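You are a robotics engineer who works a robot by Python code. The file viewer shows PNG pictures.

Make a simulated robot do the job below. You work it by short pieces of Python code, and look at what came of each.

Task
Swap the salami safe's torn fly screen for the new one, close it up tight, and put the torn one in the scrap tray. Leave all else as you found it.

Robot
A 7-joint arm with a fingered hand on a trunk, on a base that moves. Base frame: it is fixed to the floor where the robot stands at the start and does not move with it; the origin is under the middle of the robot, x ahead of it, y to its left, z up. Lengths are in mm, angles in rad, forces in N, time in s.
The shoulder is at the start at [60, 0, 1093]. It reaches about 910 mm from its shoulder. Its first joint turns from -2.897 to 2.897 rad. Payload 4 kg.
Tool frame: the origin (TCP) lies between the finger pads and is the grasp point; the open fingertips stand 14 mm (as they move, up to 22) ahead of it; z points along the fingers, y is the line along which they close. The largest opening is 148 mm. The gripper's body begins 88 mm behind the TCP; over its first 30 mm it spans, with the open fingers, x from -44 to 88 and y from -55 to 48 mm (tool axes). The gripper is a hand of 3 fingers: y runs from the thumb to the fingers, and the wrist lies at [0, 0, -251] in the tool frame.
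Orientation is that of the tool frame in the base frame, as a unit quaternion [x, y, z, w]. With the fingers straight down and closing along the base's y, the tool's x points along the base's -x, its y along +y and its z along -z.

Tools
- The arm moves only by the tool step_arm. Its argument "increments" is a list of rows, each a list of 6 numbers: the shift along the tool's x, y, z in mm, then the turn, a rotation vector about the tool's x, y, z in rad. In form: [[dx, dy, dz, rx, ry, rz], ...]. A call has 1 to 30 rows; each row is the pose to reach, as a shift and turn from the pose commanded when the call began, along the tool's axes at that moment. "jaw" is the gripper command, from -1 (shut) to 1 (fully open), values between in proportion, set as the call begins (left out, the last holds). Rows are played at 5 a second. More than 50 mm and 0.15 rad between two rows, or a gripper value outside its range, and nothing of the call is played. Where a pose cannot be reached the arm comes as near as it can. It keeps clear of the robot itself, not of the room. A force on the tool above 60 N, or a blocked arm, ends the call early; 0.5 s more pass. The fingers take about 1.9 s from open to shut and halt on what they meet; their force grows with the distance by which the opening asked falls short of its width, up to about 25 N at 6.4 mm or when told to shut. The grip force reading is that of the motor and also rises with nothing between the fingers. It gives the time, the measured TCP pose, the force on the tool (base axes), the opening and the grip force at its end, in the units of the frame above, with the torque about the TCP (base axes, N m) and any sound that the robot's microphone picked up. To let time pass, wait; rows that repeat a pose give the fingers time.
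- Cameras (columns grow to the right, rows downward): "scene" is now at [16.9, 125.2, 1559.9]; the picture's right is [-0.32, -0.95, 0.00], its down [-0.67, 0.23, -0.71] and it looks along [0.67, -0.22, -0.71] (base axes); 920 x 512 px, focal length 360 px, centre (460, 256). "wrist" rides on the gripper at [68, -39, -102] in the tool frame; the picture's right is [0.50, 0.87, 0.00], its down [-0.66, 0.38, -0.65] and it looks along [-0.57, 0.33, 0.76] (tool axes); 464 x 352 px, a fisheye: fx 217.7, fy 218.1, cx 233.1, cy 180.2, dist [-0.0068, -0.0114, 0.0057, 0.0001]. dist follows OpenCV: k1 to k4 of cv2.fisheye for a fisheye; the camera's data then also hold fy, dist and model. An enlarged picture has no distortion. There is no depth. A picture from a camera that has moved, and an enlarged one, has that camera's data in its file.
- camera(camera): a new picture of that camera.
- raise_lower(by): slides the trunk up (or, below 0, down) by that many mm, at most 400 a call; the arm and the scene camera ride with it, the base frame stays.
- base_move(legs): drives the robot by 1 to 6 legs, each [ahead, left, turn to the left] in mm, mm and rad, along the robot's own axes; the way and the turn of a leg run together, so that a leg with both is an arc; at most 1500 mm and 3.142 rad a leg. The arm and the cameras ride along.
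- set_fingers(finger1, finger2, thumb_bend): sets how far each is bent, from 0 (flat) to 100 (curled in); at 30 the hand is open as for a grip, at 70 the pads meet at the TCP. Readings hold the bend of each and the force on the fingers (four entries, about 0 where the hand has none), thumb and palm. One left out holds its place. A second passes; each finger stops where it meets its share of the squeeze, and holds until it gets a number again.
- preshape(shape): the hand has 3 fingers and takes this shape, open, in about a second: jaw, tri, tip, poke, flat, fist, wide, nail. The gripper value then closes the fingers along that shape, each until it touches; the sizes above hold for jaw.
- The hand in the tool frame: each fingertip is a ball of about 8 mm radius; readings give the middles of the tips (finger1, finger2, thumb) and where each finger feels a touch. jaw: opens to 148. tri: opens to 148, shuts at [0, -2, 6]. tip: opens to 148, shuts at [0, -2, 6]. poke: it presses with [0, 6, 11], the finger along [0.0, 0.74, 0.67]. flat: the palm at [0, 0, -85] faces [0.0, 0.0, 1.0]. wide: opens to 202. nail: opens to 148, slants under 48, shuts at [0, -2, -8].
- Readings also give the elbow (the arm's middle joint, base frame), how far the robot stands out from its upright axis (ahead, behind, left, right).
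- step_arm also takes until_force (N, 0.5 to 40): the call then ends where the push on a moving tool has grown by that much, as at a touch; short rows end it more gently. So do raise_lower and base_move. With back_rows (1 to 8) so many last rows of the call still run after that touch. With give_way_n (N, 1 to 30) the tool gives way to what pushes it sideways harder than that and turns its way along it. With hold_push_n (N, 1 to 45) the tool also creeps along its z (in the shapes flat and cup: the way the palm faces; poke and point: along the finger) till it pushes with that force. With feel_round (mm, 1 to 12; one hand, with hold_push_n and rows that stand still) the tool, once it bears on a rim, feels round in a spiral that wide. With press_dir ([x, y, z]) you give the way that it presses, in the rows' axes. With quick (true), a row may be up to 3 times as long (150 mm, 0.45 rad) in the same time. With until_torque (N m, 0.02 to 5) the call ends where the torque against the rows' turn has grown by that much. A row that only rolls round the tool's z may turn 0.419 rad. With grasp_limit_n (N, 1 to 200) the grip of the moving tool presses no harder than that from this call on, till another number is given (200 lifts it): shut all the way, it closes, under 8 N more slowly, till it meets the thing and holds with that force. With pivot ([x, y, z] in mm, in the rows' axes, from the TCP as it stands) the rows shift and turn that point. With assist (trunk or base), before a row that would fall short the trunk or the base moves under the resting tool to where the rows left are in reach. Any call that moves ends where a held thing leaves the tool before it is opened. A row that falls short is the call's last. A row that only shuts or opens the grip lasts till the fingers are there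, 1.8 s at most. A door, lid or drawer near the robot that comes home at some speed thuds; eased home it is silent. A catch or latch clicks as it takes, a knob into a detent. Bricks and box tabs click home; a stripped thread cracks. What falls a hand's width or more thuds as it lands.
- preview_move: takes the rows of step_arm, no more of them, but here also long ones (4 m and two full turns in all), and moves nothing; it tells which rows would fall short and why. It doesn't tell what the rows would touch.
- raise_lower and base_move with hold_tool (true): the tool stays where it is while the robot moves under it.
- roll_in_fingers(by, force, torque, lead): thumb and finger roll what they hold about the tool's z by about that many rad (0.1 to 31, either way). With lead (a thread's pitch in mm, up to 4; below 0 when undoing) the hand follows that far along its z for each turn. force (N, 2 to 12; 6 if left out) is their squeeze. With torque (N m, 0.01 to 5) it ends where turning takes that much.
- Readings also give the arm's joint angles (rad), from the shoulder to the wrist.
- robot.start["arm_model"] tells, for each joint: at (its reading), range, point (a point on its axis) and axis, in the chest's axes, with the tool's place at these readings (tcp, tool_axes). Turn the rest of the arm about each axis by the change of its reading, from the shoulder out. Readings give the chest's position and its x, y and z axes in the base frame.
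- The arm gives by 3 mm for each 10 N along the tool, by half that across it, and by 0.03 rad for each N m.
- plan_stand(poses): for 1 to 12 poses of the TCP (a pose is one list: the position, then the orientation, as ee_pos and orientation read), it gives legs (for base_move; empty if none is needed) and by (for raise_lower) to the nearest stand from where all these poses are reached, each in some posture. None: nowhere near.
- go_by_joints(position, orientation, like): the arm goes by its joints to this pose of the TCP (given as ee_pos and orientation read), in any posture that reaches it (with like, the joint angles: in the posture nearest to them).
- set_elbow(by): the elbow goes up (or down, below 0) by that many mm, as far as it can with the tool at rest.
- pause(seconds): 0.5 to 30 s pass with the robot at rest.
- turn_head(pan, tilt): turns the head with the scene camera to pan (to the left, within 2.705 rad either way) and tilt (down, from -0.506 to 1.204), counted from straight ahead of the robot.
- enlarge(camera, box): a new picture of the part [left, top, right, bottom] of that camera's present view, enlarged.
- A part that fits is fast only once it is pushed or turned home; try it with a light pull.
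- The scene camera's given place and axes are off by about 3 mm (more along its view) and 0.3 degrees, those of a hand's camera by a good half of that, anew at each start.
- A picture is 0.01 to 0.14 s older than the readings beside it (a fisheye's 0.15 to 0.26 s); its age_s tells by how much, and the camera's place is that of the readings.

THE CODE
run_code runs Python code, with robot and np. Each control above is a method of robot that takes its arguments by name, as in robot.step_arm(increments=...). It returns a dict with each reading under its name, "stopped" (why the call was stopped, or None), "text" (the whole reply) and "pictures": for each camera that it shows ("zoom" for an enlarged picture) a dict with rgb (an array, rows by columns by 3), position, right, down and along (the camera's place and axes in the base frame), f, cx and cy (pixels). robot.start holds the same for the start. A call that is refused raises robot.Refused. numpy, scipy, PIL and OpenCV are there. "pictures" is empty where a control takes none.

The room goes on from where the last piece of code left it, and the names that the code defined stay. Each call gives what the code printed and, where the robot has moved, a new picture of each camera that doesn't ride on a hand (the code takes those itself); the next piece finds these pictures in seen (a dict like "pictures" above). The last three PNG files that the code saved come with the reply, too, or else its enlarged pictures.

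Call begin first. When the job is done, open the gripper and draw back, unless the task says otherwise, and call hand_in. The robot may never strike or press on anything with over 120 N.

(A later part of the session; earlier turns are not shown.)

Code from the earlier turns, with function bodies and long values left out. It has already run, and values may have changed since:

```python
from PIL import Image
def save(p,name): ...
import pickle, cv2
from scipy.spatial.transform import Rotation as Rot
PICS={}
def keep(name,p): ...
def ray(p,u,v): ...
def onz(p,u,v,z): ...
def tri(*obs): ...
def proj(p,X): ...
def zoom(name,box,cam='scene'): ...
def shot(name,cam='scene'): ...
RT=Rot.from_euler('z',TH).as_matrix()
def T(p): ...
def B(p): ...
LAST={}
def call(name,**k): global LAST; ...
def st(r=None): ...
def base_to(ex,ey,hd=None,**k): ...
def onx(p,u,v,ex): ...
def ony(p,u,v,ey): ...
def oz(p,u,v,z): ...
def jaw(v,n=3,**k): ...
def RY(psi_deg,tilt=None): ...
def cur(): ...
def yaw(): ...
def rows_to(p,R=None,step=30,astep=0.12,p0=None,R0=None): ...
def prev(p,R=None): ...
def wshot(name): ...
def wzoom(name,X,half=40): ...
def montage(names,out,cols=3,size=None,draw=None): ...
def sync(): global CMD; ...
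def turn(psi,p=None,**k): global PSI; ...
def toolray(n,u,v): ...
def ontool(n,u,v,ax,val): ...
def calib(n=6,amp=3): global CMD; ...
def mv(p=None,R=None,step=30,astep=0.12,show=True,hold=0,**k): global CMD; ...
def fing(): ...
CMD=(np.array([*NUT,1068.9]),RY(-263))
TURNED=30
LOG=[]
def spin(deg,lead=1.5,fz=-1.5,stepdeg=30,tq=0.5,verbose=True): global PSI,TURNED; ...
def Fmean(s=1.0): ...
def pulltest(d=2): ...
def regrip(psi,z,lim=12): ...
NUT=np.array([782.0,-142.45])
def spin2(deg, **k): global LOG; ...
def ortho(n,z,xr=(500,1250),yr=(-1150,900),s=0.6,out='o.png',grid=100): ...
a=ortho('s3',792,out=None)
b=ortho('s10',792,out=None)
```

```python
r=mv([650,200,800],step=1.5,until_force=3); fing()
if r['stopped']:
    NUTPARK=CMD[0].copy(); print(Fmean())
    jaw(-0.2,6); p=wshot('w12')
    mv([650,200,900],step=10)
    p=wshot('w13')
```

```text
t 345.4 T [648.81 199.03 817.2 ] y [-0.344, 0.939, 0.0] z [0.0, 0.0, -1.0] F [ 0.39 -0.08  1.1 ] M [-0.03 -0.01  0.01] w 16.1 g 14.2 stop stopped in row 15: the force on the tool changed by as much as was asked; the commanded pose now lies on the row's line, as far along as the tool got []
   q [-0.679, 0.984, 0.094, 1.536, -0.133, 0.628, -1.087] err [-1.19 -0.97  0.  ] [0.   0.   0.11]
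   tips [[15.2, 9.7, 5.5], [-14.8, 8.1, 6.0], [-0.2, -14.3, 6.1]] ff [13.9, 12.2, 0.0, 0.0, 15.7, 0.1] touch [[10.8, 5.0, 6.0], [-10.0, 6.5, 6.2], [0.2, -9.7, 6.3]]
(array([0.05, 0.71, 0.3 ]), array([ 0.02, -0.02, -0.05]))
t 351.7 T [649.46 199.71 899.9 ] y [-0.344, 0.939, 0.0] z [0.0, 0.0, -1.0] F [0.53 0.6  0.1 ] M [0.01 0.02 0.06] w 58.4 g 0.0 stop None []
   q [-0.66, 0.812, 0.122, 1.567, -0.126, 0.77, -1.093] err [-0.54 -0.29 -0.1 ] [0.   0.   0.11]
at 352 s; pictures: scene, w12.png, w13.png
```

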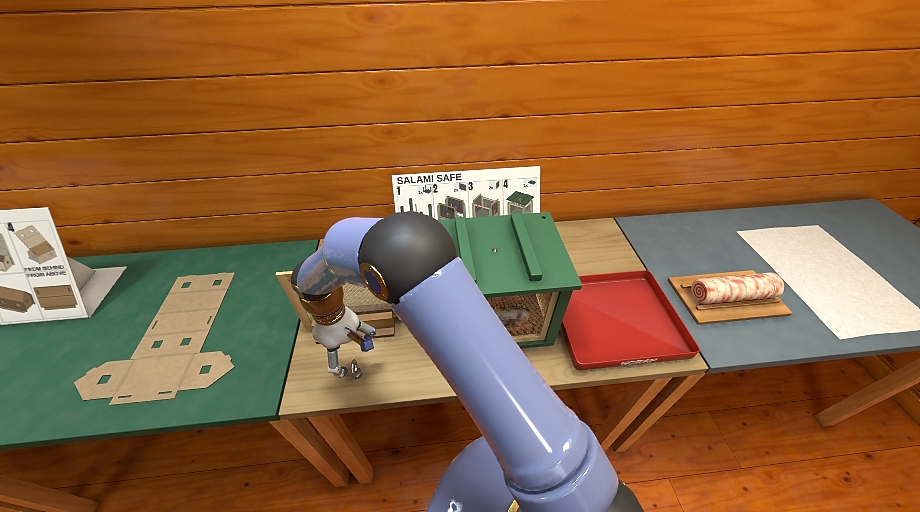

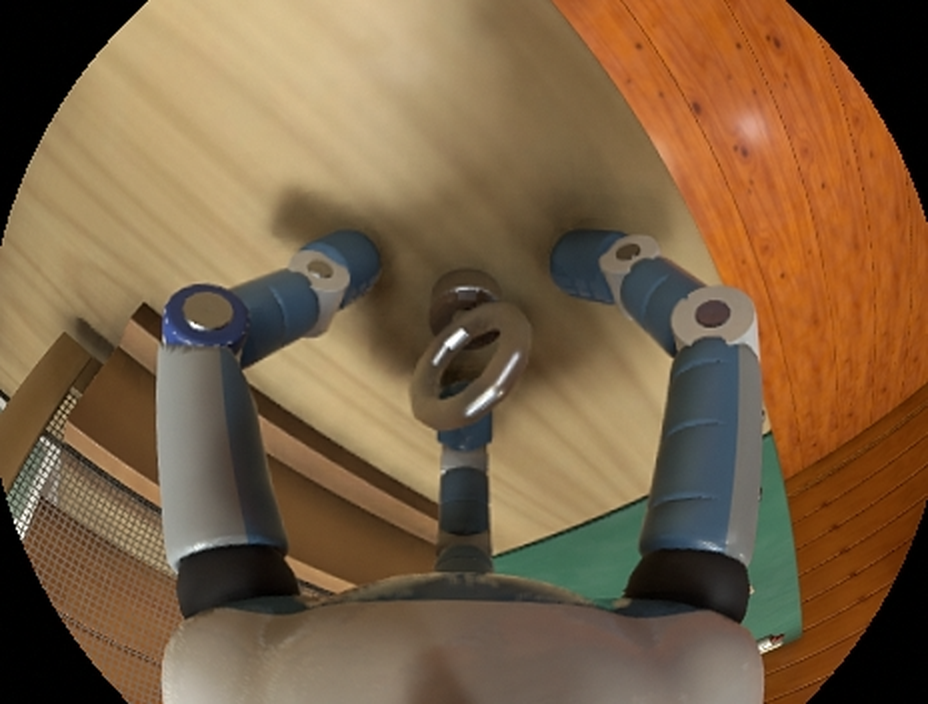

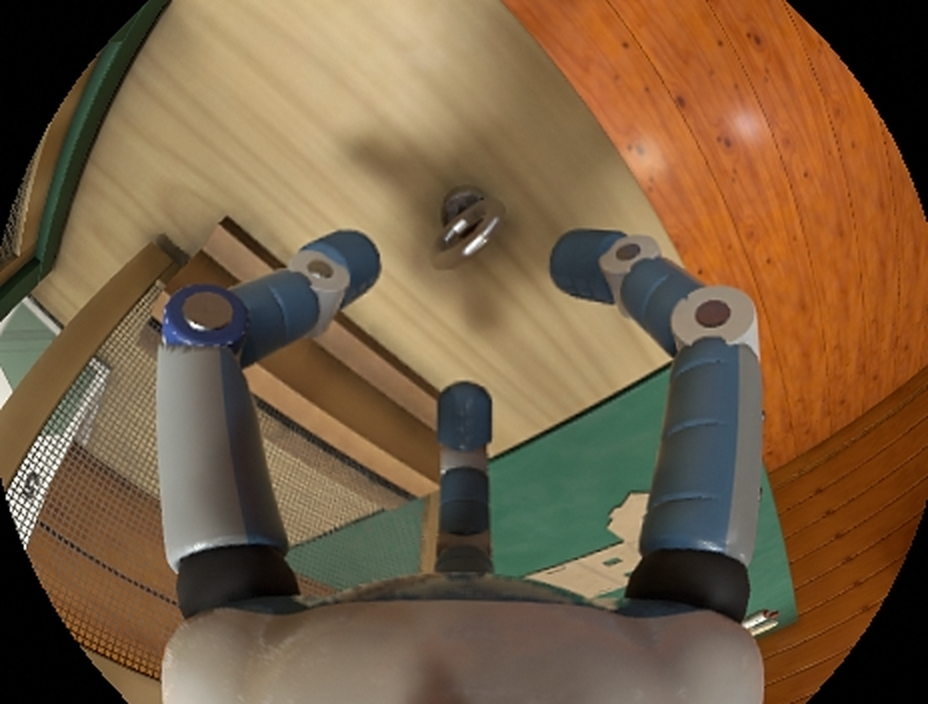

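```python
mv([650,200,1140]); turn(0,[782,-126.5,1140],jaw=0.3)
calib()
mv([782,-126.5,1085],step=10)
r=mv([782,-126.5,1062],step=1.5,until_force=3); fing()
p=wshot('w14'); zoom('z14',[420,170,590,300])
```

```text
t 354.3 T [ 649.36  201.16 1139.2 ] y [-0.344, 0.939, 0.0] z [0.0, 0.0, -1.0] F [ 0.04  0.2  -0.1 ] M [0.01 0.03 0.  ] w 58.2 g 0.1 stop None []
   q [-0.627, 0.517, 0.183, 1.29, -0.093, 1.342, -1.119] err [-0.64  1.16 -0.8 ] [0.   0.   0.14]
t 357.2 T [ 783.71 -126.44 1138.6 ] y [-0.005, 1.0, -0.001] z [-0.006, -0.001, -1.0] F [0.09 0.9  0.2 ] M [-0.05 -0.03  0.  ] w 95.5 g 0.0 stop None []
   q [-0.073, 0.513, -0.035, 1.292, 0.017, 1.346, -1.539] err [ 1.71  0.06 -1.4 ] [-0.08  0.35  0.26]
calib mean [ 0.43 -0.09 -0.63] [-0.16  0.34  0.22] sd [0.8  0.75 0.75] [0.06 0.04 0.06]
t 362.9 T [ 783.66 -125.2  1083.4 ] y [0.006, 1.0, 0.006] z [0.001, 0.006, -1.0] F [-0.03  1.33  0.7 ] M [-0.03 -0.03  0.03] w 95.6 g 0.1 stop None []
   q [-0.066, 0.536, -0.026, 1.424, 0.019, 1.18, -1.534] err [ 1.66  1.3  -1.6 ] [ 0.34 -0.04 -0.32]
t 366.1 T [ 781.23 -126.53 1068.4 ] y [0.004, 1.0, 0.006] z [0.003, 0.006, -1.0] F [ 0.45 -2.24  0.2 ] M [0.04 0.02 0.07] w 96.4 g 0.1 stop stopped in row 13: the force on the tool changed by as much as was asked; the commanded pose now lies on the row's line, as far along as the tool got []
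   q [-0.063, 0.548, -0.023, 1.454, 0.019, 1.138, -1.536] err [-0.77 -0.03  0.  ] [ 0.33 -0.15 -0.21]
   tips [[48.6, 28.7, 5.5], [-49.6, 27.6, 7.0], [-0.2, -56.3, 6.2]] ff [2.1, 0.0, 0.0, 0.0, 0.0, 0.0] touch [[54.1, 34.4, 1.6], None, None]
at 367 s; pictures: scene, w14.png, z14.png
```

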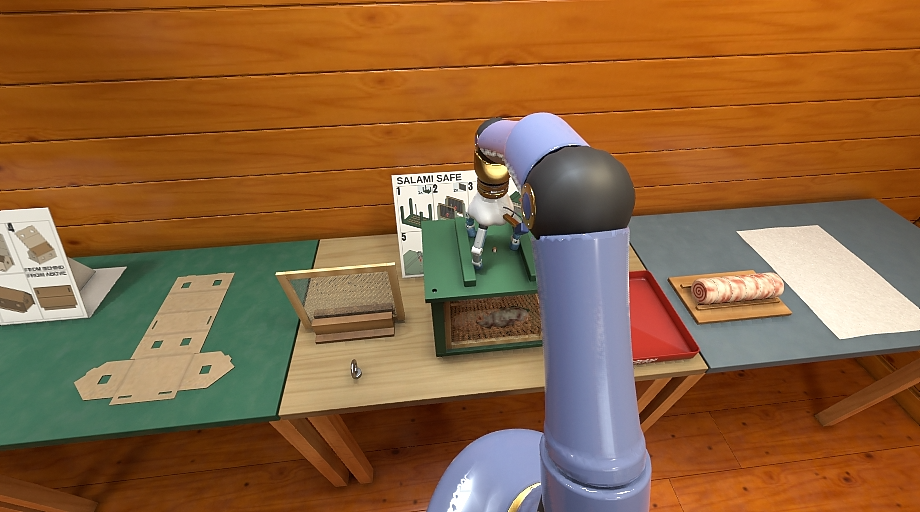

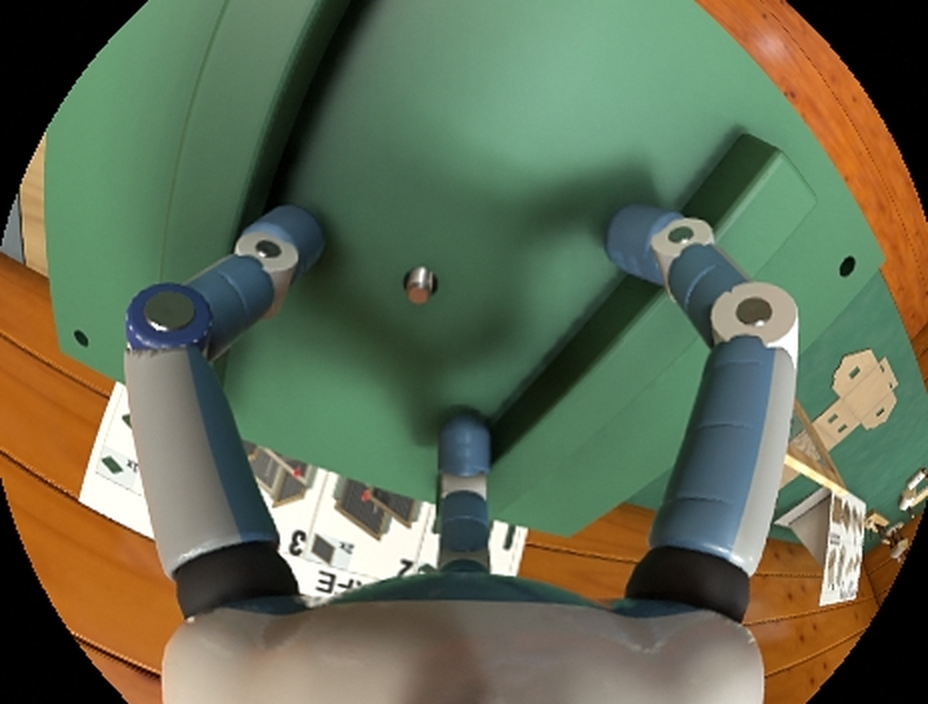

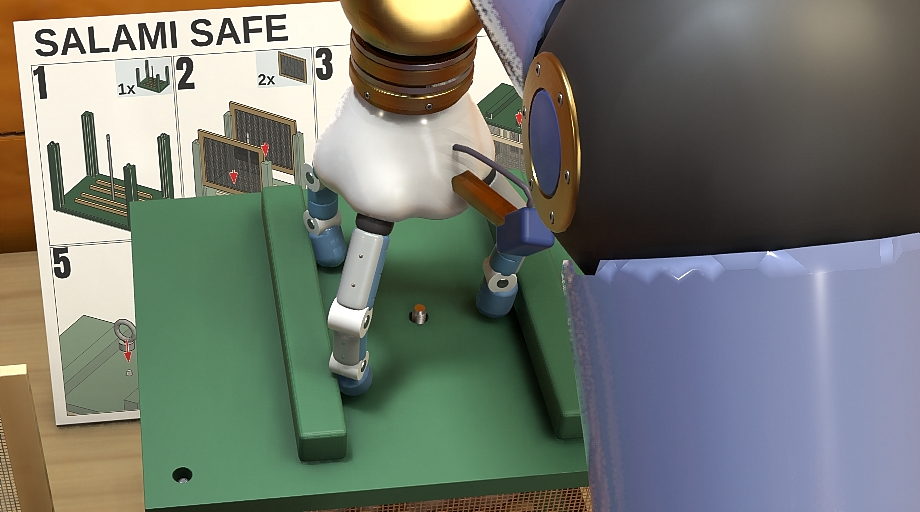

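```python
mv([782,-128,1069],show=False)
call('step_arm',increments=[[0]*6],grasp_limit_n=200)
for v in [0.38,0.46,0.54,0.62]:
    jaw(v,4); print(v,end=' '); st(); fing()
    if max(LAST['finger forces'])>22: break
p=wshot('w15')
```

```text
0.38 t 368.9 T [ 782.52 -127.72 1069.7 ] y [0.006, 1.0, 0.006] z [0.005, 0.006, -1.0] F [-0.33 -0.13 -0.2 ] M [-0.01  0.01  0.04] w 102.2 g 0.1 stop None []
   tips [[52.1, 28.4, 5.5], [-50.6, 29.3, 6.6], [-0.1, -59.5, 6.4]] ff [0.5, 0.0, 0.0, 0.0, 0.0, 0.1] touch [[57.4, 39.4, -6.5], None, None]
0.46 t 370.4 T [ 782.45 -127.09 1069.9 ] y [0.002, 1.0, 0.004] z [0.004, 0.004, -1.0] F [0.65 0.17 0.6 ] M [-0.03  0.02  0.16] w 106.8 g 0.0 stop None []
   tips [[53.6, 29.7, 6.2], [-54.2, 30.1, 6.2], [-0.2, -60.2, 6.3]] ff [4.0, 0.5, 0.1, 0.1, 5.4, 0.1] touch [[57.7, 40.4, -6.7], [-57.9, 40.6, -6.5], [0.1, -70.1, -6.6]]
0.54 t 372.3 T [ 782.3  -127.78 1069.2 ] y [-0.0, 1.0, 0.004] z [0.0, 0.004, -1.0] F [ 0.61  2.43 -0.1 ] M [0.02 0.12 0.04] w 109.9 g 0.1 stop None []
   tips [[53.7, 28.7, 6.1], [-56.4, 29.7, 6.2], [0.0, -61.4, 6.3]] ff [13.0, 6.1, 0.1, 0.0, 21.0, 0.0] touch [[59.5, 39.4, -5.8], [-59.7, 39.6, -5.6], [0.1, -70.9, -8.2]]
0.62 t 378.1 T [ 781.48 -130.26 1068.8 ] y [-0.002, 1.0, -0.0] z [0.002, -0.0, -1.0] F [-0.97 -3.68  0.1 ] M [-0.14  0.09  0.15] w 112.1 g 0.1 stop None []
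   tips [[58.4, 34.2, 7.0], [-59.5, 34.7, 6.4], [-0.7, -57.6, 6.6]] ff [25.3, 17.4, 0.0, 0.0, 39.3, 0.0] touch [[62.5, 42.3, -8.3], [-60.6, 43.1, -6.7], [-0.7, -67.3, -6.4]]
at 379 s; pictures: scene, w15.png
```

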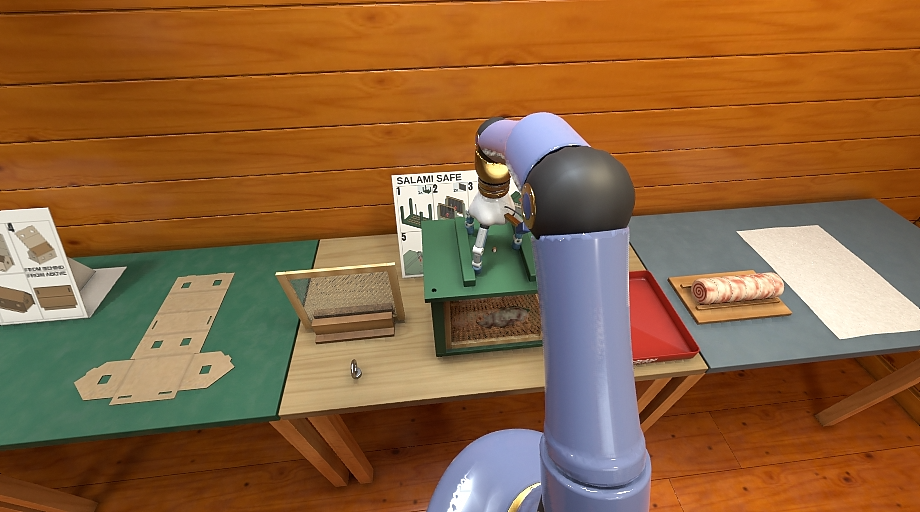

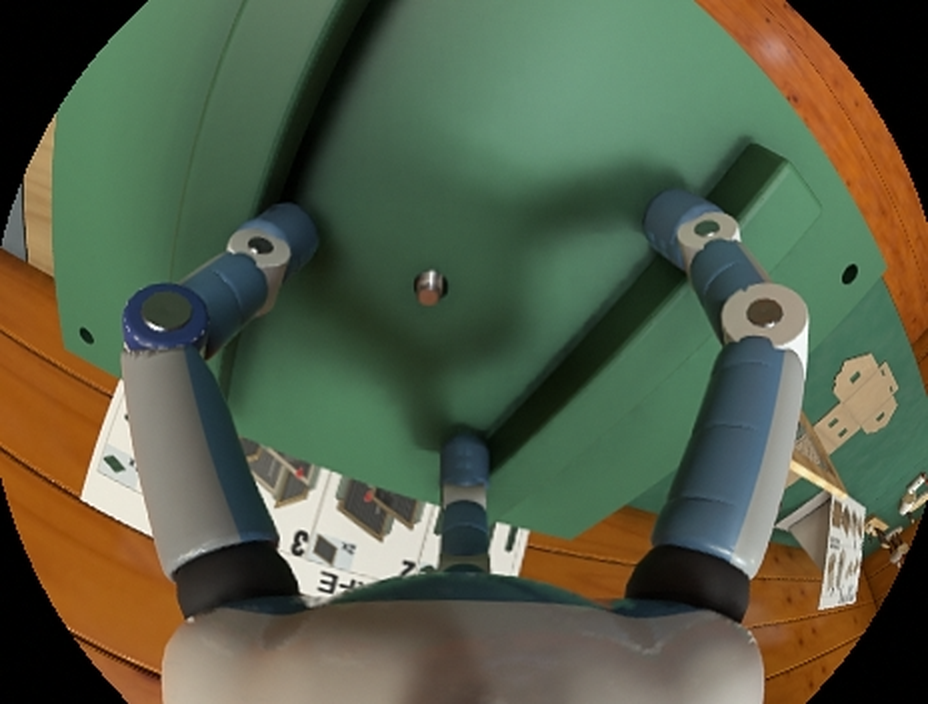

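```python
mv([781.8,-130,1069],RY(0.2)); print(Fmean()); fing()
def lidview(name):
    # zooms on both corner holes and the centre hole as the wrist camera sees them
    out=[]
    P,R=cur()
    for nm,X in LIDPTS.items():
        if wzoom(name+nm,P+R@X,30) is not None: out.append(name+nm)
    return out
P,R=cur()
LIDPTS={'A':R.T@(np.array([682,-2.3,1052.5])-P),'C':R.T@(np.array([782,-142.5,1052.5])-P),'B':R.T@(np.array([882,-282.5,1052.5])-P)}
n1=lidview('l0'); LID0=(CMD[0].copy(),CMD[1].copy()); LID0m=cur()
for i in range(4):
    r=mv(CMD[0]+[0,0,2],step=1,show=False); print(CMD[0][2],cur()[0],Fmean()); fing()
n2=lidview('l1'); montage(n1+n2,'m.png')
zoom('z15',[420,170,590,320])
```

```text
t 381.0 T [ 781.36 -130.34 1068.8 ] y [-0.002, 1.0, -0.002] z [0.004, -0.002, -1.0] F [-1.05 -1.62  1.  ] M [-0.3   0.05  0.14] w 111.9 g 0.0 stop None []
   q [-0.063, 0.548, -0.024, 1.452, 0.01, 1.14, -1.541] err [-0.44 -0.34 -0.2 ] [-0.14 -0.22 -0.07]
(array([ 0.81, -2.01,  0.6 ]), array([-0.21,  0.12,  0.13]))
   tips [[58.4, 34.2, 7.0], [-59.5, 34.7, 6.4], [-0.7, -57.6, 6.6]] ff [24.0, 16.7, 0.1, 0.1, 39.7, 0.0] touch [[62.1, 43.3, -7.9], [-60.8, 43.2, -6.2], [1.0, -68.0, -5.6]]
1071.0 [ 781.77 -130.32 1068.9 ] (array([-1.22, -0.46, -4.9 ]), array([-0.24,  0.03,  0.16]))
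   tips [[58.4, 34.2, 7.0], [-59.5, 34.7, 6.4], [-0.7, -57.6, 6.6]] ff [22.3, 16.3, 0.0, 0.1, 38.2, 0.1] touch [[62.5, 42.6, -7.2], [-61.1, 43.4, -6.0], [0.3, -66.9, -5.8]]
1073.0 [ 782.81 -129.72 1072.5 ] (array([-1.36, -2.58, -6.2 ]), array([-0.07,  0.05,  0.27]))
   tips [[58.9, 33.3, 6.3], [-59.5, 34.7, 6.4], [-0.7, -57.6, 6.6]] ff [22.2, 16.2, 0.0, 0.0, 36.2, 0.0] touch [[61.8, 42.9, -6.9], [-60.9, 42.9, -6.1], [-0.4, -66.9, -6.4]]
1075.0 [ 782.01 -130.17 1073.7 ] (array([-0.02, -2.04, -5.4 ]), array([-0.02,  0.02,  0.21]))
   tips [[58.9, 33.3, 6.3], [-59.5, 34.7, 6.4], [-0.7, -57.6, 6.6]] ff [21.0, 16.5, 0.1, 0.0, 35.3, 0.0] touch [[62.8, 43.1, -8.0], [-62.1, 42.7, -7.5], [0.0, -67.2, -5.9]]
1077.0 [ 782.73 -128.17 1075.7 ] (array([-0.72,  0.46, -4.4 ]), array([0.1 , 0.02, 0.02]))
   tips [[58.9, 33.8, 6.0], [-59.5, 34.7, 6.4], [-0.7, -57.6, 6.6]] ff [19.6, 16.4, 0.0, 0.0, 35.6, 0.0] touch [[61.2, 43.1, -5.8], [-61.5, 43.2, -6.4], [1.0, -66.9, -6.5]]
at 391 s; pictures: scene, m.png, z15.png
```

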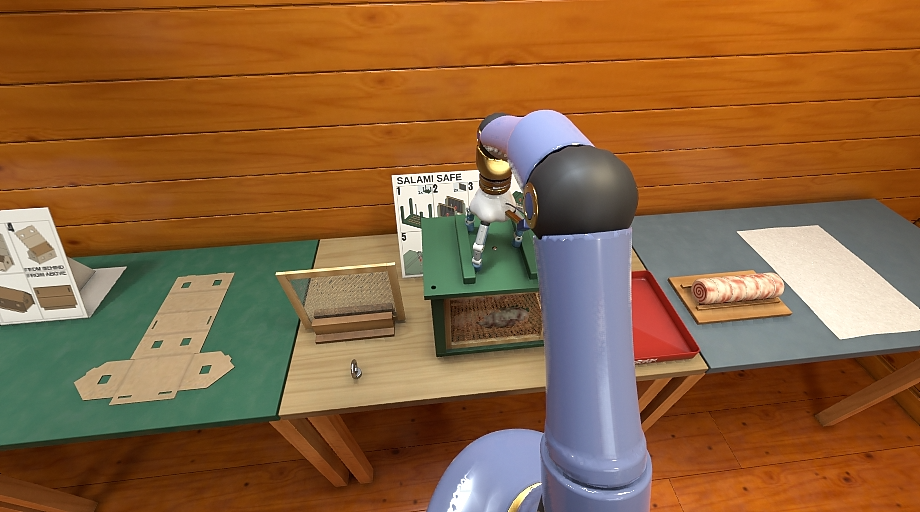

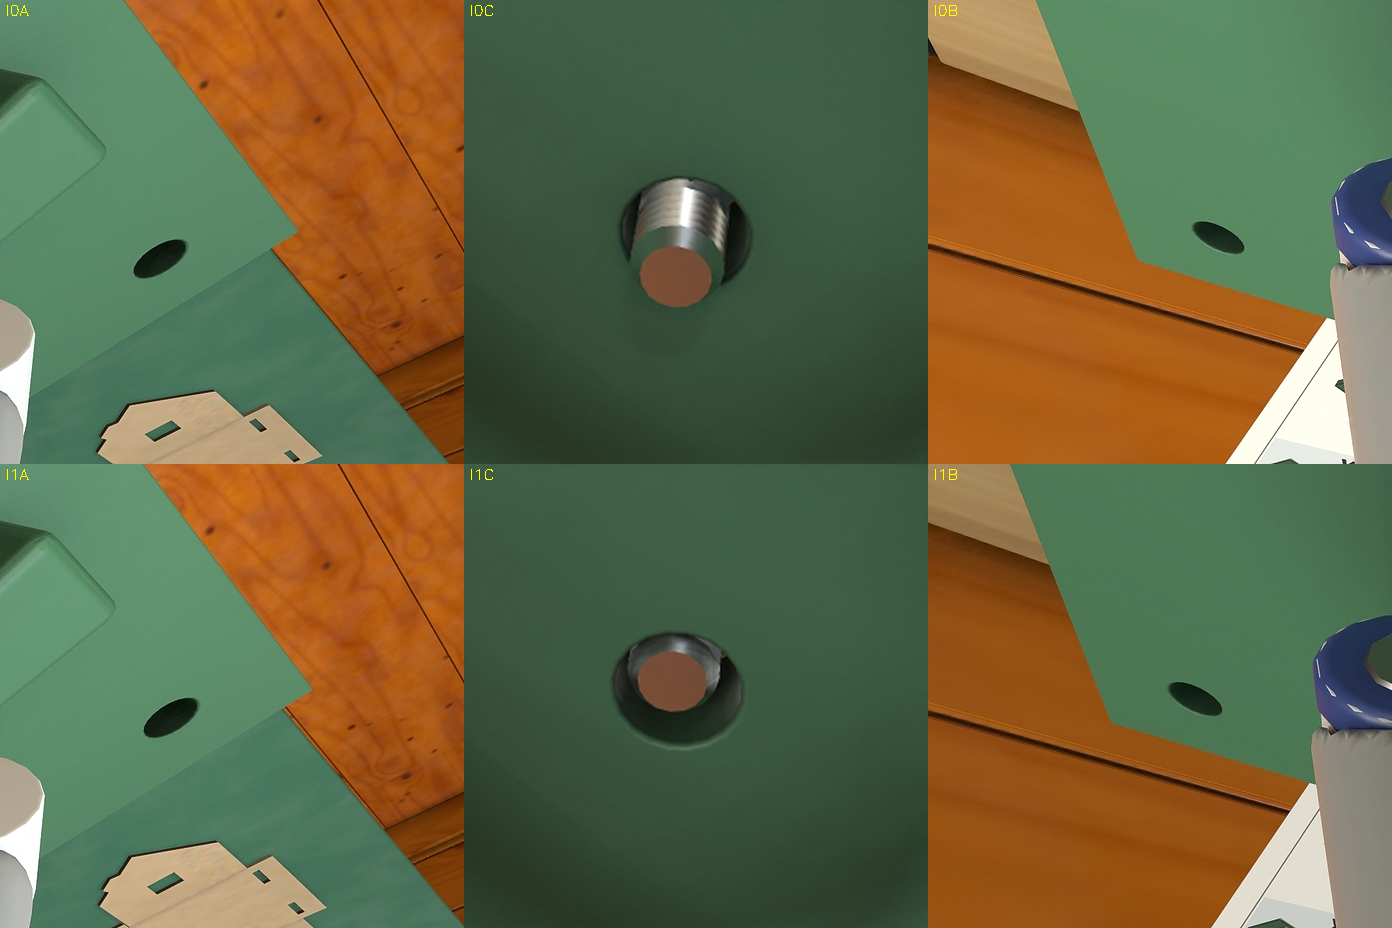

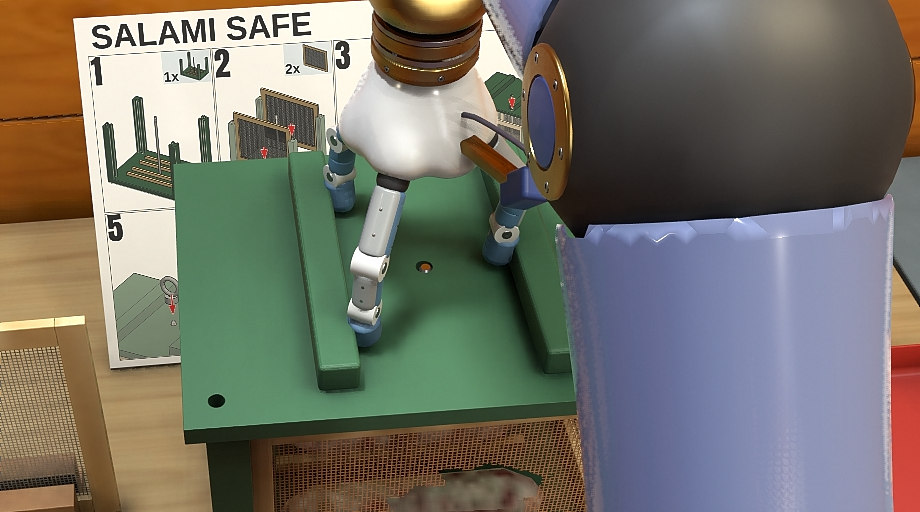

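```python
def holepos(n,z_tool=16.3):
    # dark hole centre in a zoom, as a point on the lid plane in the tool frame
    im=PICS[n]['rgb'].astype(float); g=cv2.GaussianBlur(im[...,1],(0,0),1.5)
    bg=np.median(g[150:310,150:310]); m=(g<bg*0.6).astype('u1')
    k,lab,stt,cen=cv2.connectedComponentsWithStats(m)
    c=[(np.hypot(*(cen[i]-232)),i) for i in range(1,k) if 300<stt[i,4]<20000]
    if not c: return None
    i=min(c)[1]; return ontool(n,cen[i][0]+.5,cen[i][1]+.5,2,z_tool)
for n in ['l0A','l0B','l1A','l1B']: print(n,holepos(n))
call('pause',seconds=10); fing()
lidview('l2')
for n in ['l2A','l2B']: print(n,holepos(n))
mv(CMD[0]+[0,0,18],step=1.5,until_force=6); print(Fmean())
mv([782,-130,1115],step=5); fing()
lidview('l3')
for n in ['l3A','l3B']: print(n,holepos(n))
for ex,ey in [(1000,-520),(1010,-520),(965,420)]:
    q=Rot.from_matrix(RT@RY(0)).as_quat().tolist()
    print(ex,ey,robot.plan_stand(poses=[[*B([ex,ey,830]).tolist(),*q],[*B([ex,ey,880]).tolist(),*q]])['text'])
print(LAST['stands out'])
```

```text
l0A [ 97.51 125.59  16.3 ]
l0B [ -97.93 -150.08   16.3 ]
l1A [ 99.84 126.61  16.3 ]
l1B [ -98.16 -153.85   16.3 ]
   tips [[58.9, 33.8, 6.0], [-59.5, 34.7, 6.4], [-0.7, -57.6, 6.6]] ff [17.5, 16.6, 0.0, 0.0, 33.7, 0.0] touch [[60.5, 43.3, -5.7], [-60.2, 43.2, -6.3], [0.4, -67.5, -5.9]]
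l2A [100.28 125.91  16.3 ]
l2B [ -98.87 -153.51   16.3 ]
t 406.0 T [ 781.91 -130.15 1093.4 ] y [0.004, 1.0, 0.004] z [0.0, 0.004, -1.0] F [-0.12 -0.08 -6.3 ] M [ 0.07 -0.01  0.01] w 112.2 g 0.0 stop None []
   q [-0.056, 0.525, -0.019, 1.408, 0.016, 1.204, -1.541] err [ 0.11 -0.15 -1.6 ] [ 0.23 -0.02 -0.41]
(array([ 0.24,  0.66, -6.4 ]), array([0.09, 0.01, 0.01]))
t 408.5 T [ 782.28 -129.82 1114.  ] y [0.004, 1.0, 0.004] z [0.0, 0.004, -1.0] F [-0.39  0.59 -5.2 ] M [ 0.03  0.01 -0.02] w 112.1 g 0.0 stop None []
   q [-0.054, 0.513, -0.017, 1.365, 0.016, 1.26, -1.541] err [ 0.28  0.18 -1.  ] [ 0.23 -0.02 -0.41]
   tips [[58.9, 33.8, 6.0], [-59.5, 34.7, 6.4], [-0.7, -57.6, 6.6]] ff [16.4, 17.3, 0.0, 0.1, 33.3, 0.0] touch [[60.8, 43.2, -6.2], [-61.0, 42.8, -4.8], [0.5, -67.3, -5.4]]
l3A [ 98.4  128.58  16.3 ]
l3B [ -99.76 -150.95   16.3 ]
1000 -520 legs: [[375.0, -150.0, 0.0]]
by: -300.0
1010 -520 legs: [[375.0, -150.0, 0.0]]
by: -300.0
965 420 legs: [[225.0, 825.0, 0.0]]
by: 0.0
[653.0, 308.0, 327.0, 288.0]
at 409 s; pictures: scene, 407_zoom.png, 409_zoom.png, 411_zoom.png
```

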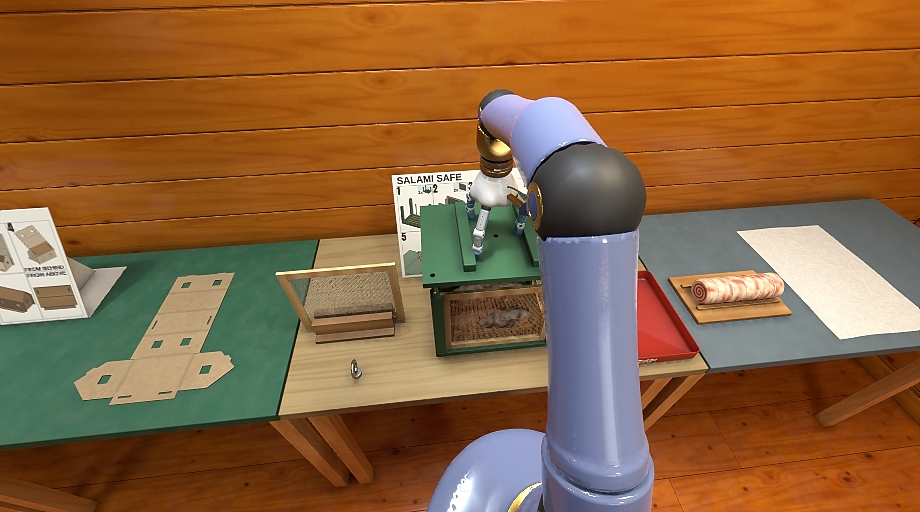

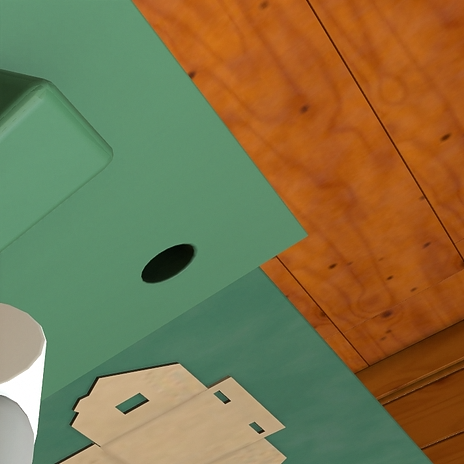

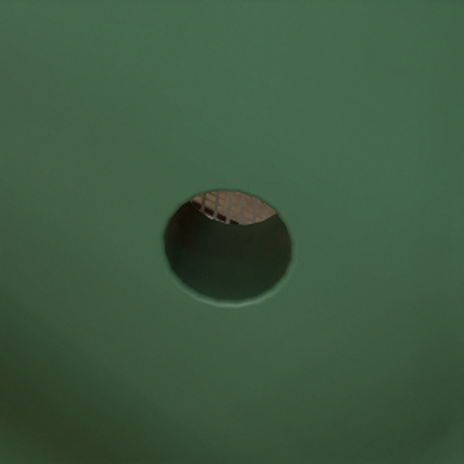

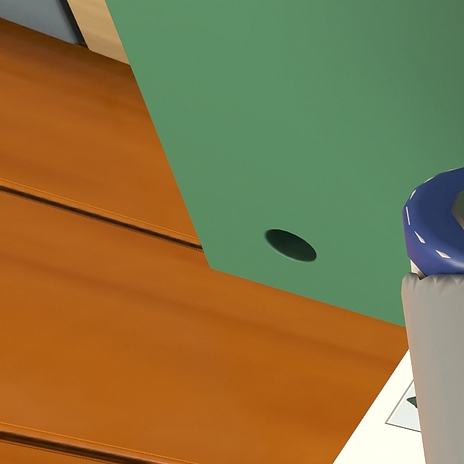

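```python
a=ortho('s2',800,yr=(-100,1800),out=None); b=ortho('s10',800,yr=(-2100,-200),out=None); Image.fromarray(np.vstack([a,b])).save('o.png')
print(LAST['text'])
```

```text
time: 408.5
ee_pos: [792.3, 32.9, 1114.0]
orientation: [-0.101, 0.995, 0.002, 0.0]
wrist_force: [-0.5, 0.5, -5.2]
wrist_torque: [0.03, 0.02, -0.02]
width: 112.1
grasp_force: 0.0
shape: jaw
bend: [38.0, 38.0, 42.0]
finger forces: [16.4, 17.3, 0.0, 0.1, 33.3, 0.0]
fingertips: [[58.9, 33.8, 6.0], [-59.5, 34.7, 6.4], [-0.7, -57.6, 6.6]]
touch: [[60.8, 43.2, -6.2], [-61.0, 42.8, -4.8], [0.5, -67.3, -5.4]]
joint angles: [-0.054, 0.513, -0.017, 1.365, 0.016, 1.26, -1.541]
elbow: [479.8, -40.8, 1430.6]
joints allow a turn about the tool's z of: [5.061, -1.571]
trunk travel left (down, up): [-588.0, 2.0]
robot x, y, heading: [231.0, -106.8, 0.199]
stands out: [653.0, 308.0, 327.0, 288.0]
chest position: [233.7, -104.4, 1153.5]
chest axes: [[0.9799, 0.1997, -0.0004], [-0.1997, 0.9799, -0.0001], [0.0004, 0.0002, 1.0]]
head pan, tilt: [-0.099, 0.798]
at 409 s; pictures: o.png
```

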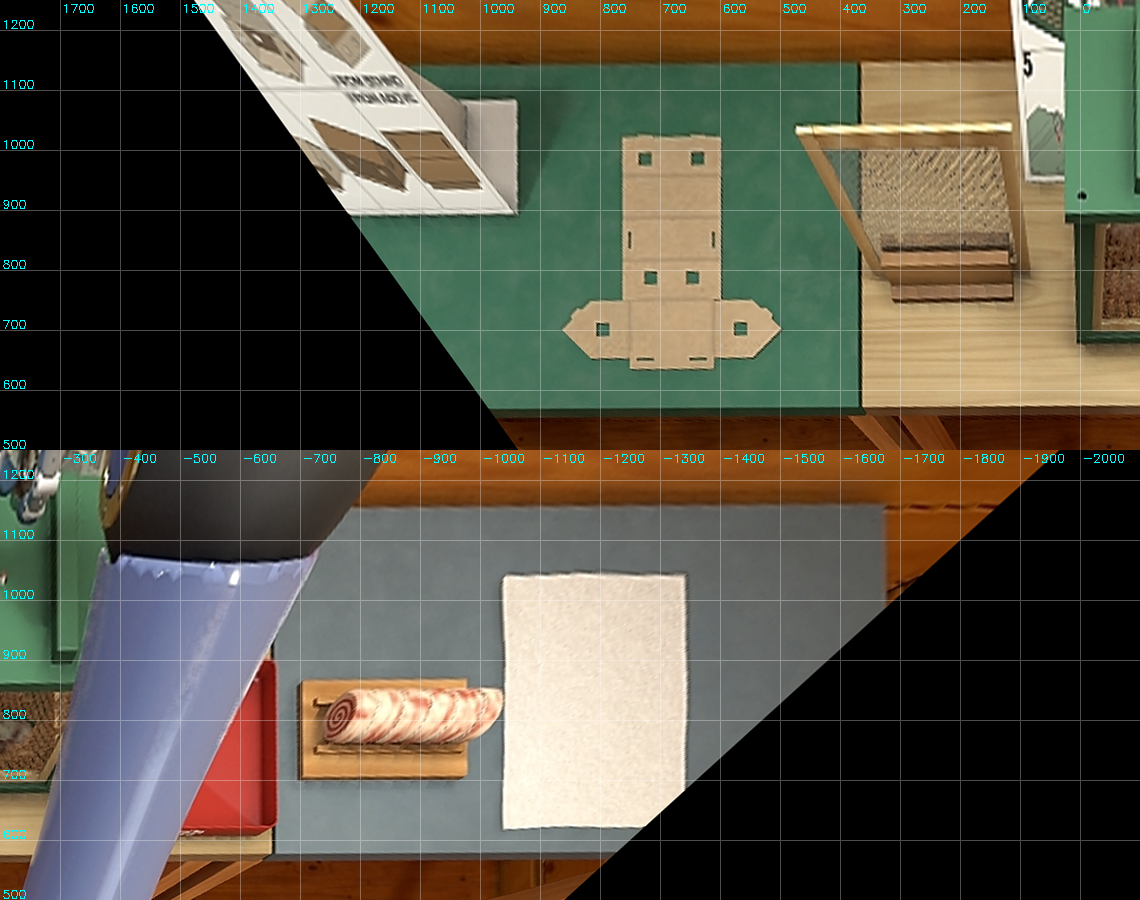

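```python
call('turn_head',pan=1.2,tilt=0.85); shot('s11'); ortho('s11',800,xr=(-400,1250),yr=(200,2200),s=0.5); fing()
```

```text
tips [[58.9, 33.8, 6.0], [-59.5, 34.7, 6.4], [-0.7, -57.6, 6.6]] ff [16.1, 17.3, 0.0, 0.1, 33.1, 0.0] touch [[61.2, 42.1, -5.9], [-60.8, 43.4, -6.2], [-0.4, -67.1, -6.2]]
at 413 s; pictures: scene, s11.png, o.png
```

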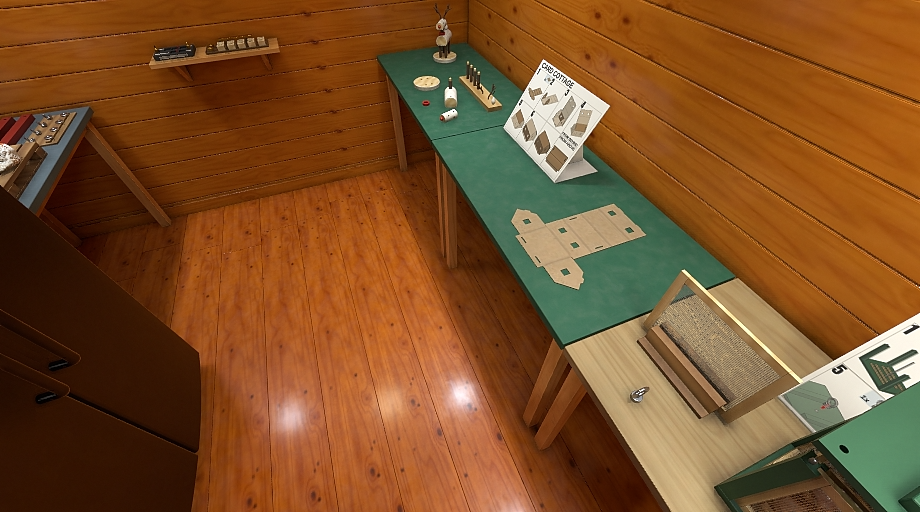

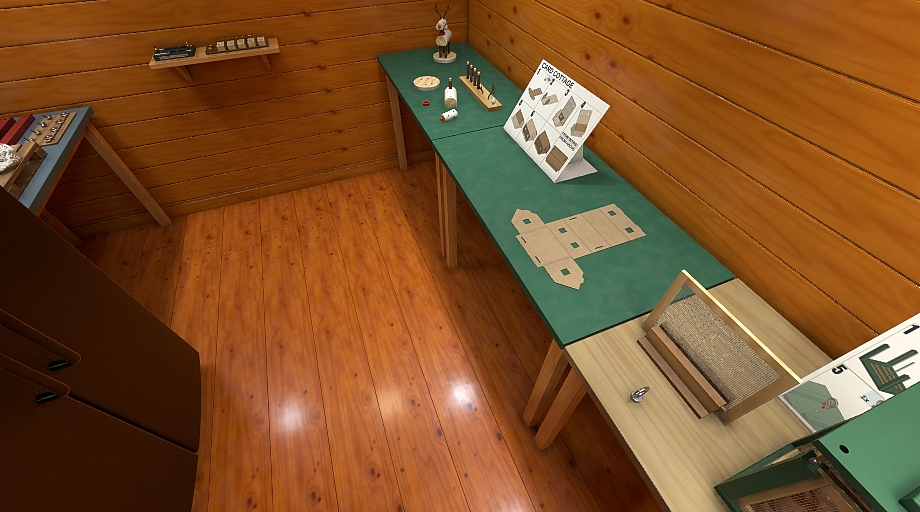

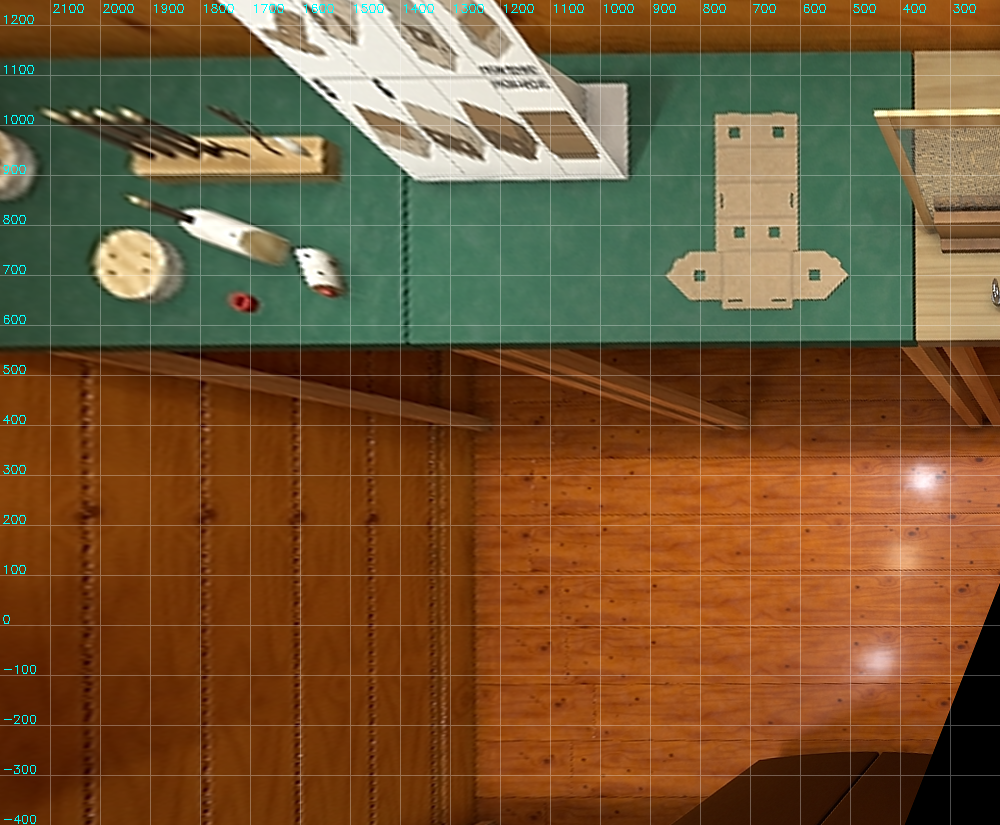

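```python
mv([725,-130,1120],step=10)
r=call('base_move',legs=[[0,550,0]]); st(); fing()
print(r['robot x, y, heading'])
if not r['stopped'] and min(np.array(LAST['finger forces'])[[0,1,4]])>8:
    r=call('base_move',legs=[[0,560,0]]); st(); fing(); print(r['robot x, y, heading'],T(r['chest position']))
sync()
call('turn_head',pan=0.0,tilt=0.85)
lidview('l4')
for n in ['l4A','l4B']: print(n,holepos(n))
shot('s12');
```

```text
t 416.2 T [ 724.88 -129.78 1118.4 ] y [0.004, 1.0, 0.006] z [0.003, 0.006, -1.0] F [ 0.05  0.71 -4.7 ] M [ 0.06  0.01 -0.01] w 111.1 g 0.1 stop None []
   q [-0.056, 0.335, -0.012, 1.625, 0.01, 1.178, -1.532] err [-0.12  0.22 -1.6 ] [ 0.33 -0.15 -0.41]
t 434.3 T [ 728.6   413.24 1118.6 ] y [0.004, 1.0, 0.004] z [0.0, 0.004, -1.0] F [ 0.28  0.86 -5.3 ] M [0.04 0.03 0.01] w 112.0 g 0.1 stop None []
   tips [[58.9, 33.8, 6.0], [-59.5, 34.7, 6.4], [-0.7, -57.6, 6.6]] ff [15.9, 17.1, 0.0, 0.0, 32.7, 0.0] touch [[61.5, 43.0, -6.0], [-61.1, 43.3, -5.7], [-0.9, -67.1, -5.5]]
[126.5, 425.3, 0.2]
t 453.0 T [ 732.23  969.96 1116.8 ] y [0.004, 1.0, 0.004] z [0.0, 0.004, -1.0] F [ 0.51 -0.   -4.9 ] M [ 0.07  0.05 -0.01] w 112.1 g 0.1 stop None []
   tips [[58.9, 33.8, 6.0], [-59.5, 34.7, 6.4], [-0.7, -57.6, 6.6]] ff [15.8, 16.5, 0.0, 0.0, 31.8, 0.0] touch [[61.1, 42.2, -6.1], [-60.8, 43.1, -5.8], [0.0, -66.7, -5.8]]
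[14.7, 972.9, 0.206] [ 212.38  949.13 1153.4 ]
l4A [ 98.75 124.04  16.3 ]
l4B [ -97.85 -151.59   16.3 ]
at 455 s; pictures: scene, s12.png
```

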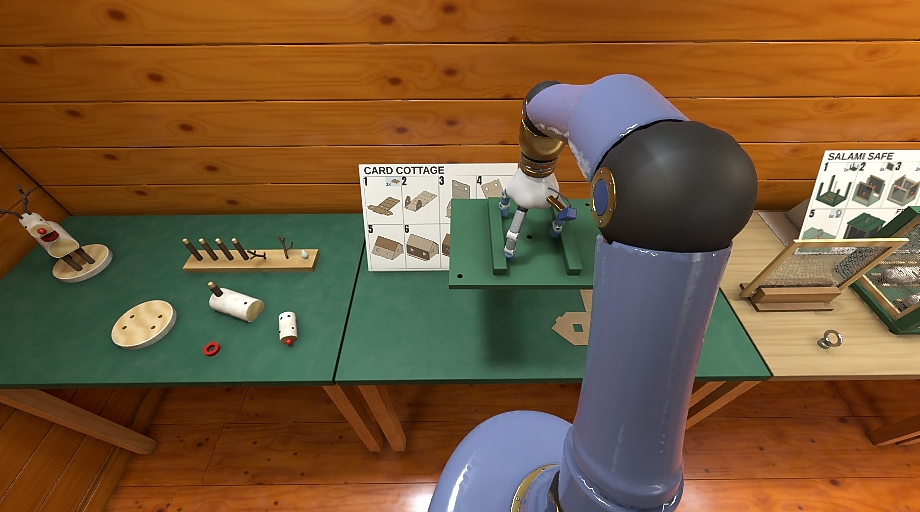

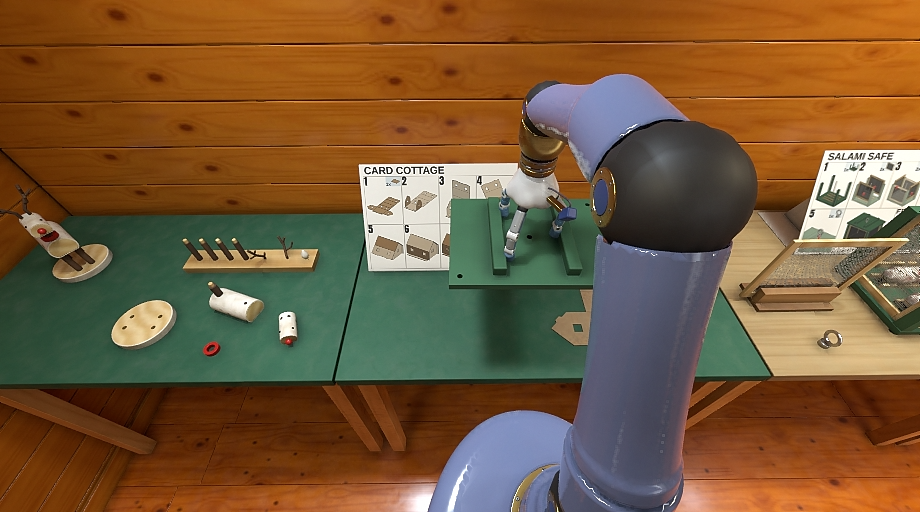

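```python
print(oz('s12',552,327,800),oz('s12',369,270,800),oz('s12',450,381,800))
mv([722,1120,1080],RY(0),step=15)
mv([722,1120,880],step=15); fing()
shot('s13')
r=mv([722,1120,845],step=5,until_force=4)
if not r['stopped']: r=mv([722,1120,815],step=1.5,until_force=4)
fing(); print(Fmean())
```

```text
[703.01 861.48 800.  ] [ 894.43 1362.49  800.  ] [ 562.87 1121.97  800.  ]
t 459.7 T [ 721.72 1119.16 1078.5 ] y [0.004, 1.0, 0.004] z [0.0, 0.004, -1.0] F [ 0.21 -0.45 -4.8 ] M [ 0.1  -0.03  0.02] w 112.9 g 0.2 stop None []
   q [-0.309, 0.433, 0.077, 1.609, -0.033, 1.096, -1.182] err [-0.28 -0.84 -1.5 ] [ 0.23 -0.02 -0.21]
t 463.1 T [ 722.79 1118.94  878.1 ] y [0.004, 1.0, 0.004] z [0.0, 0.004, -1.0] F [-0.49 -0.41 -5.9 ] M [ 0.04 -0.04 -0.04] w 112.9 g 0.1 stop None []
   q [-0.309, 0.771, 0.072, 1.742, -0.079, 0.627, -1.15] err [ 0.79 -1.06 -1.9 ] [ 0.23 -0.02 -0.21]
   tips [[58.9, 33.8, 6.0], [-59.5, 34.7, 6.4], [-0.7, -57.6, 6.6]] ff [15.3, 16.5, 0.0, 0.0, 31.2, 0.0] touch [[60.6, 42.5, -4.5], [-60.3, 42.8, -5.3], [-0.2, -67.5, -4.7]]
t 465.3 T [ 721.95 1121.77  843.6 ] y [0.004, 1.0, 0.004] z [0.0, 0.004, -1.0] F [-0.09  0.53 -5.3 ] M [ 0.05 -0.    0.  ] w 111.5 g 0.0 stop None []
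   q [-0.337, 0.848, 0.04, 1.73, -0.049, 0.56, -1.169] err [-0.05  1.77 -1.4 ] [ 0.23 -0.02 -0.21]
t 468.3 T [ 722.34 1121.18  831.7 ] y [0.002, 1.0, 0.004] z [0.0, 0.004, -1.0] F [-0.28 -0.86  1.6 ] M [ 0.06 -0.03 -0.02] w 112.1 g 0.0 stop stopped in row 12: the force on the tool changed by as much as was asked; the commanded pose now lies on the row's line, as far along as the tool got []
   q [-0.34, 0.88, 0.038, 1.717, -0.052, 0.545, -1.164] err [0.34 1.18 0.  ] [ 0.23 -0.02 -0.09]
   tips [[58.9, 33.8, 6.0], [-59.5, 34.7, 6.4], [-0.7, -57.6, 6.6]] ff [15.7, 17.4, 0.1, 0.0, 32.1, 0.0] touch [[61.6, 44.0, -4.9], [-60.4, 43.0, -4.9], [-0.9, -66.9, -5.2]]
(array([2.37, 0.12, 1.  ]), array([ 0.01, -0.04,  0.03]))
at 469 s; pictures: scene, s13.png
```

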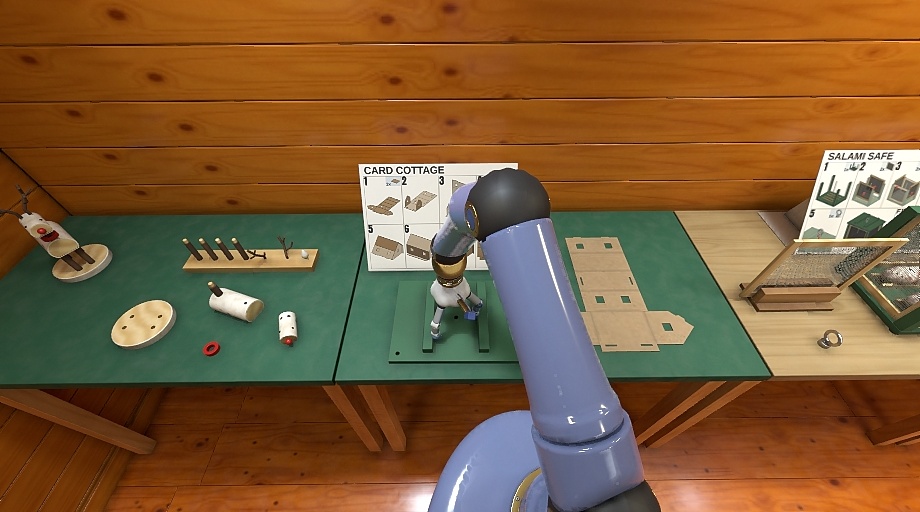

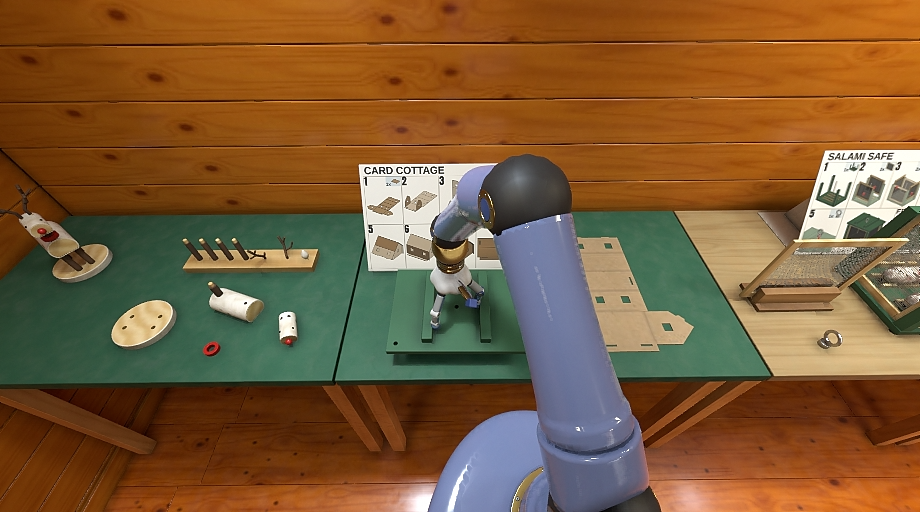

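```python
LIDPARK=CMD[0].copy()
jaw(0.2,5); fing()
mv([722,1120,900],step=10)
mv([640,960,1180])
shot('s14')
r=call('base_move',legs=[[0,-1100,0]]); print(T(r['chest position']),r['robot x, y, heading'],r['stopped']); sync()
mv([560,-330,1200],RY(0))
call('turn_head',pan=-0.1,tilt=0.85)
shot('s15'); zoom('z15',[400,175,610,345]);
```

```text
tips [[45.5, 25.5, 6.5], [-44.7, 26.3, 5.5], [-0.1, -52.1, 6.1]] ff [0.1, 0.0, 0.1, 0.0, 0.1, 0.0] touch None
t 474.6 T [ 721.41 1122.09  899.9 ] y [0.002, 1.0, 0.004] z [0.0, 0.004, -1.0] F [-1.13  0.44 -0.8 ] M [-0.01  0.    0.  ] w 89.3 g 0.1 stop None []
   q [-0.33, 0.726, 0.054, 1.74, -0.054, 0.675, -1.162] err [-0.59  2.09 -0.1 ] [ 0.23 -0.02 -0.09]
t 477.5 T [ 638.4   960.45 1179.3 ] y [0.002, 1.0, 0.004] z [0.002, 0.004, -1.0] F [ 1.17 -0.25  0.7 ] M [ 0.    0.   -0.02] w 89.3 g 0.1 stop None []
   q [-0.021, 0.03, 0.01, 1.833, 0.002, 1.278, -1.543] err [-1.6   0.45 -0.7 ] [ 0.22 -0.14 -0.09]
[ 202.7  -156.87 1152.7 ] [229.2, -109.9, 0.192] None
t 485.9 T [ 559.95 -328.55 1199.9 ] y [-0.0, 1.0, -0.0] z [0.004, -0.0, -1.0] F [-0.66  0.24  0.5 ] M [ 0.01 -0.01 -0.01] w 89.3 g 0.1 stop None []
   q [0.232, -0.049, -0.271, 1.85, -0.012, 1.335, -2.084] err [-0.05  1.45 -0.1 ] [-0.02 -0.23  0.02]
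at 487 s; pictures: scene, s14.png, s15.png, z15.png
```

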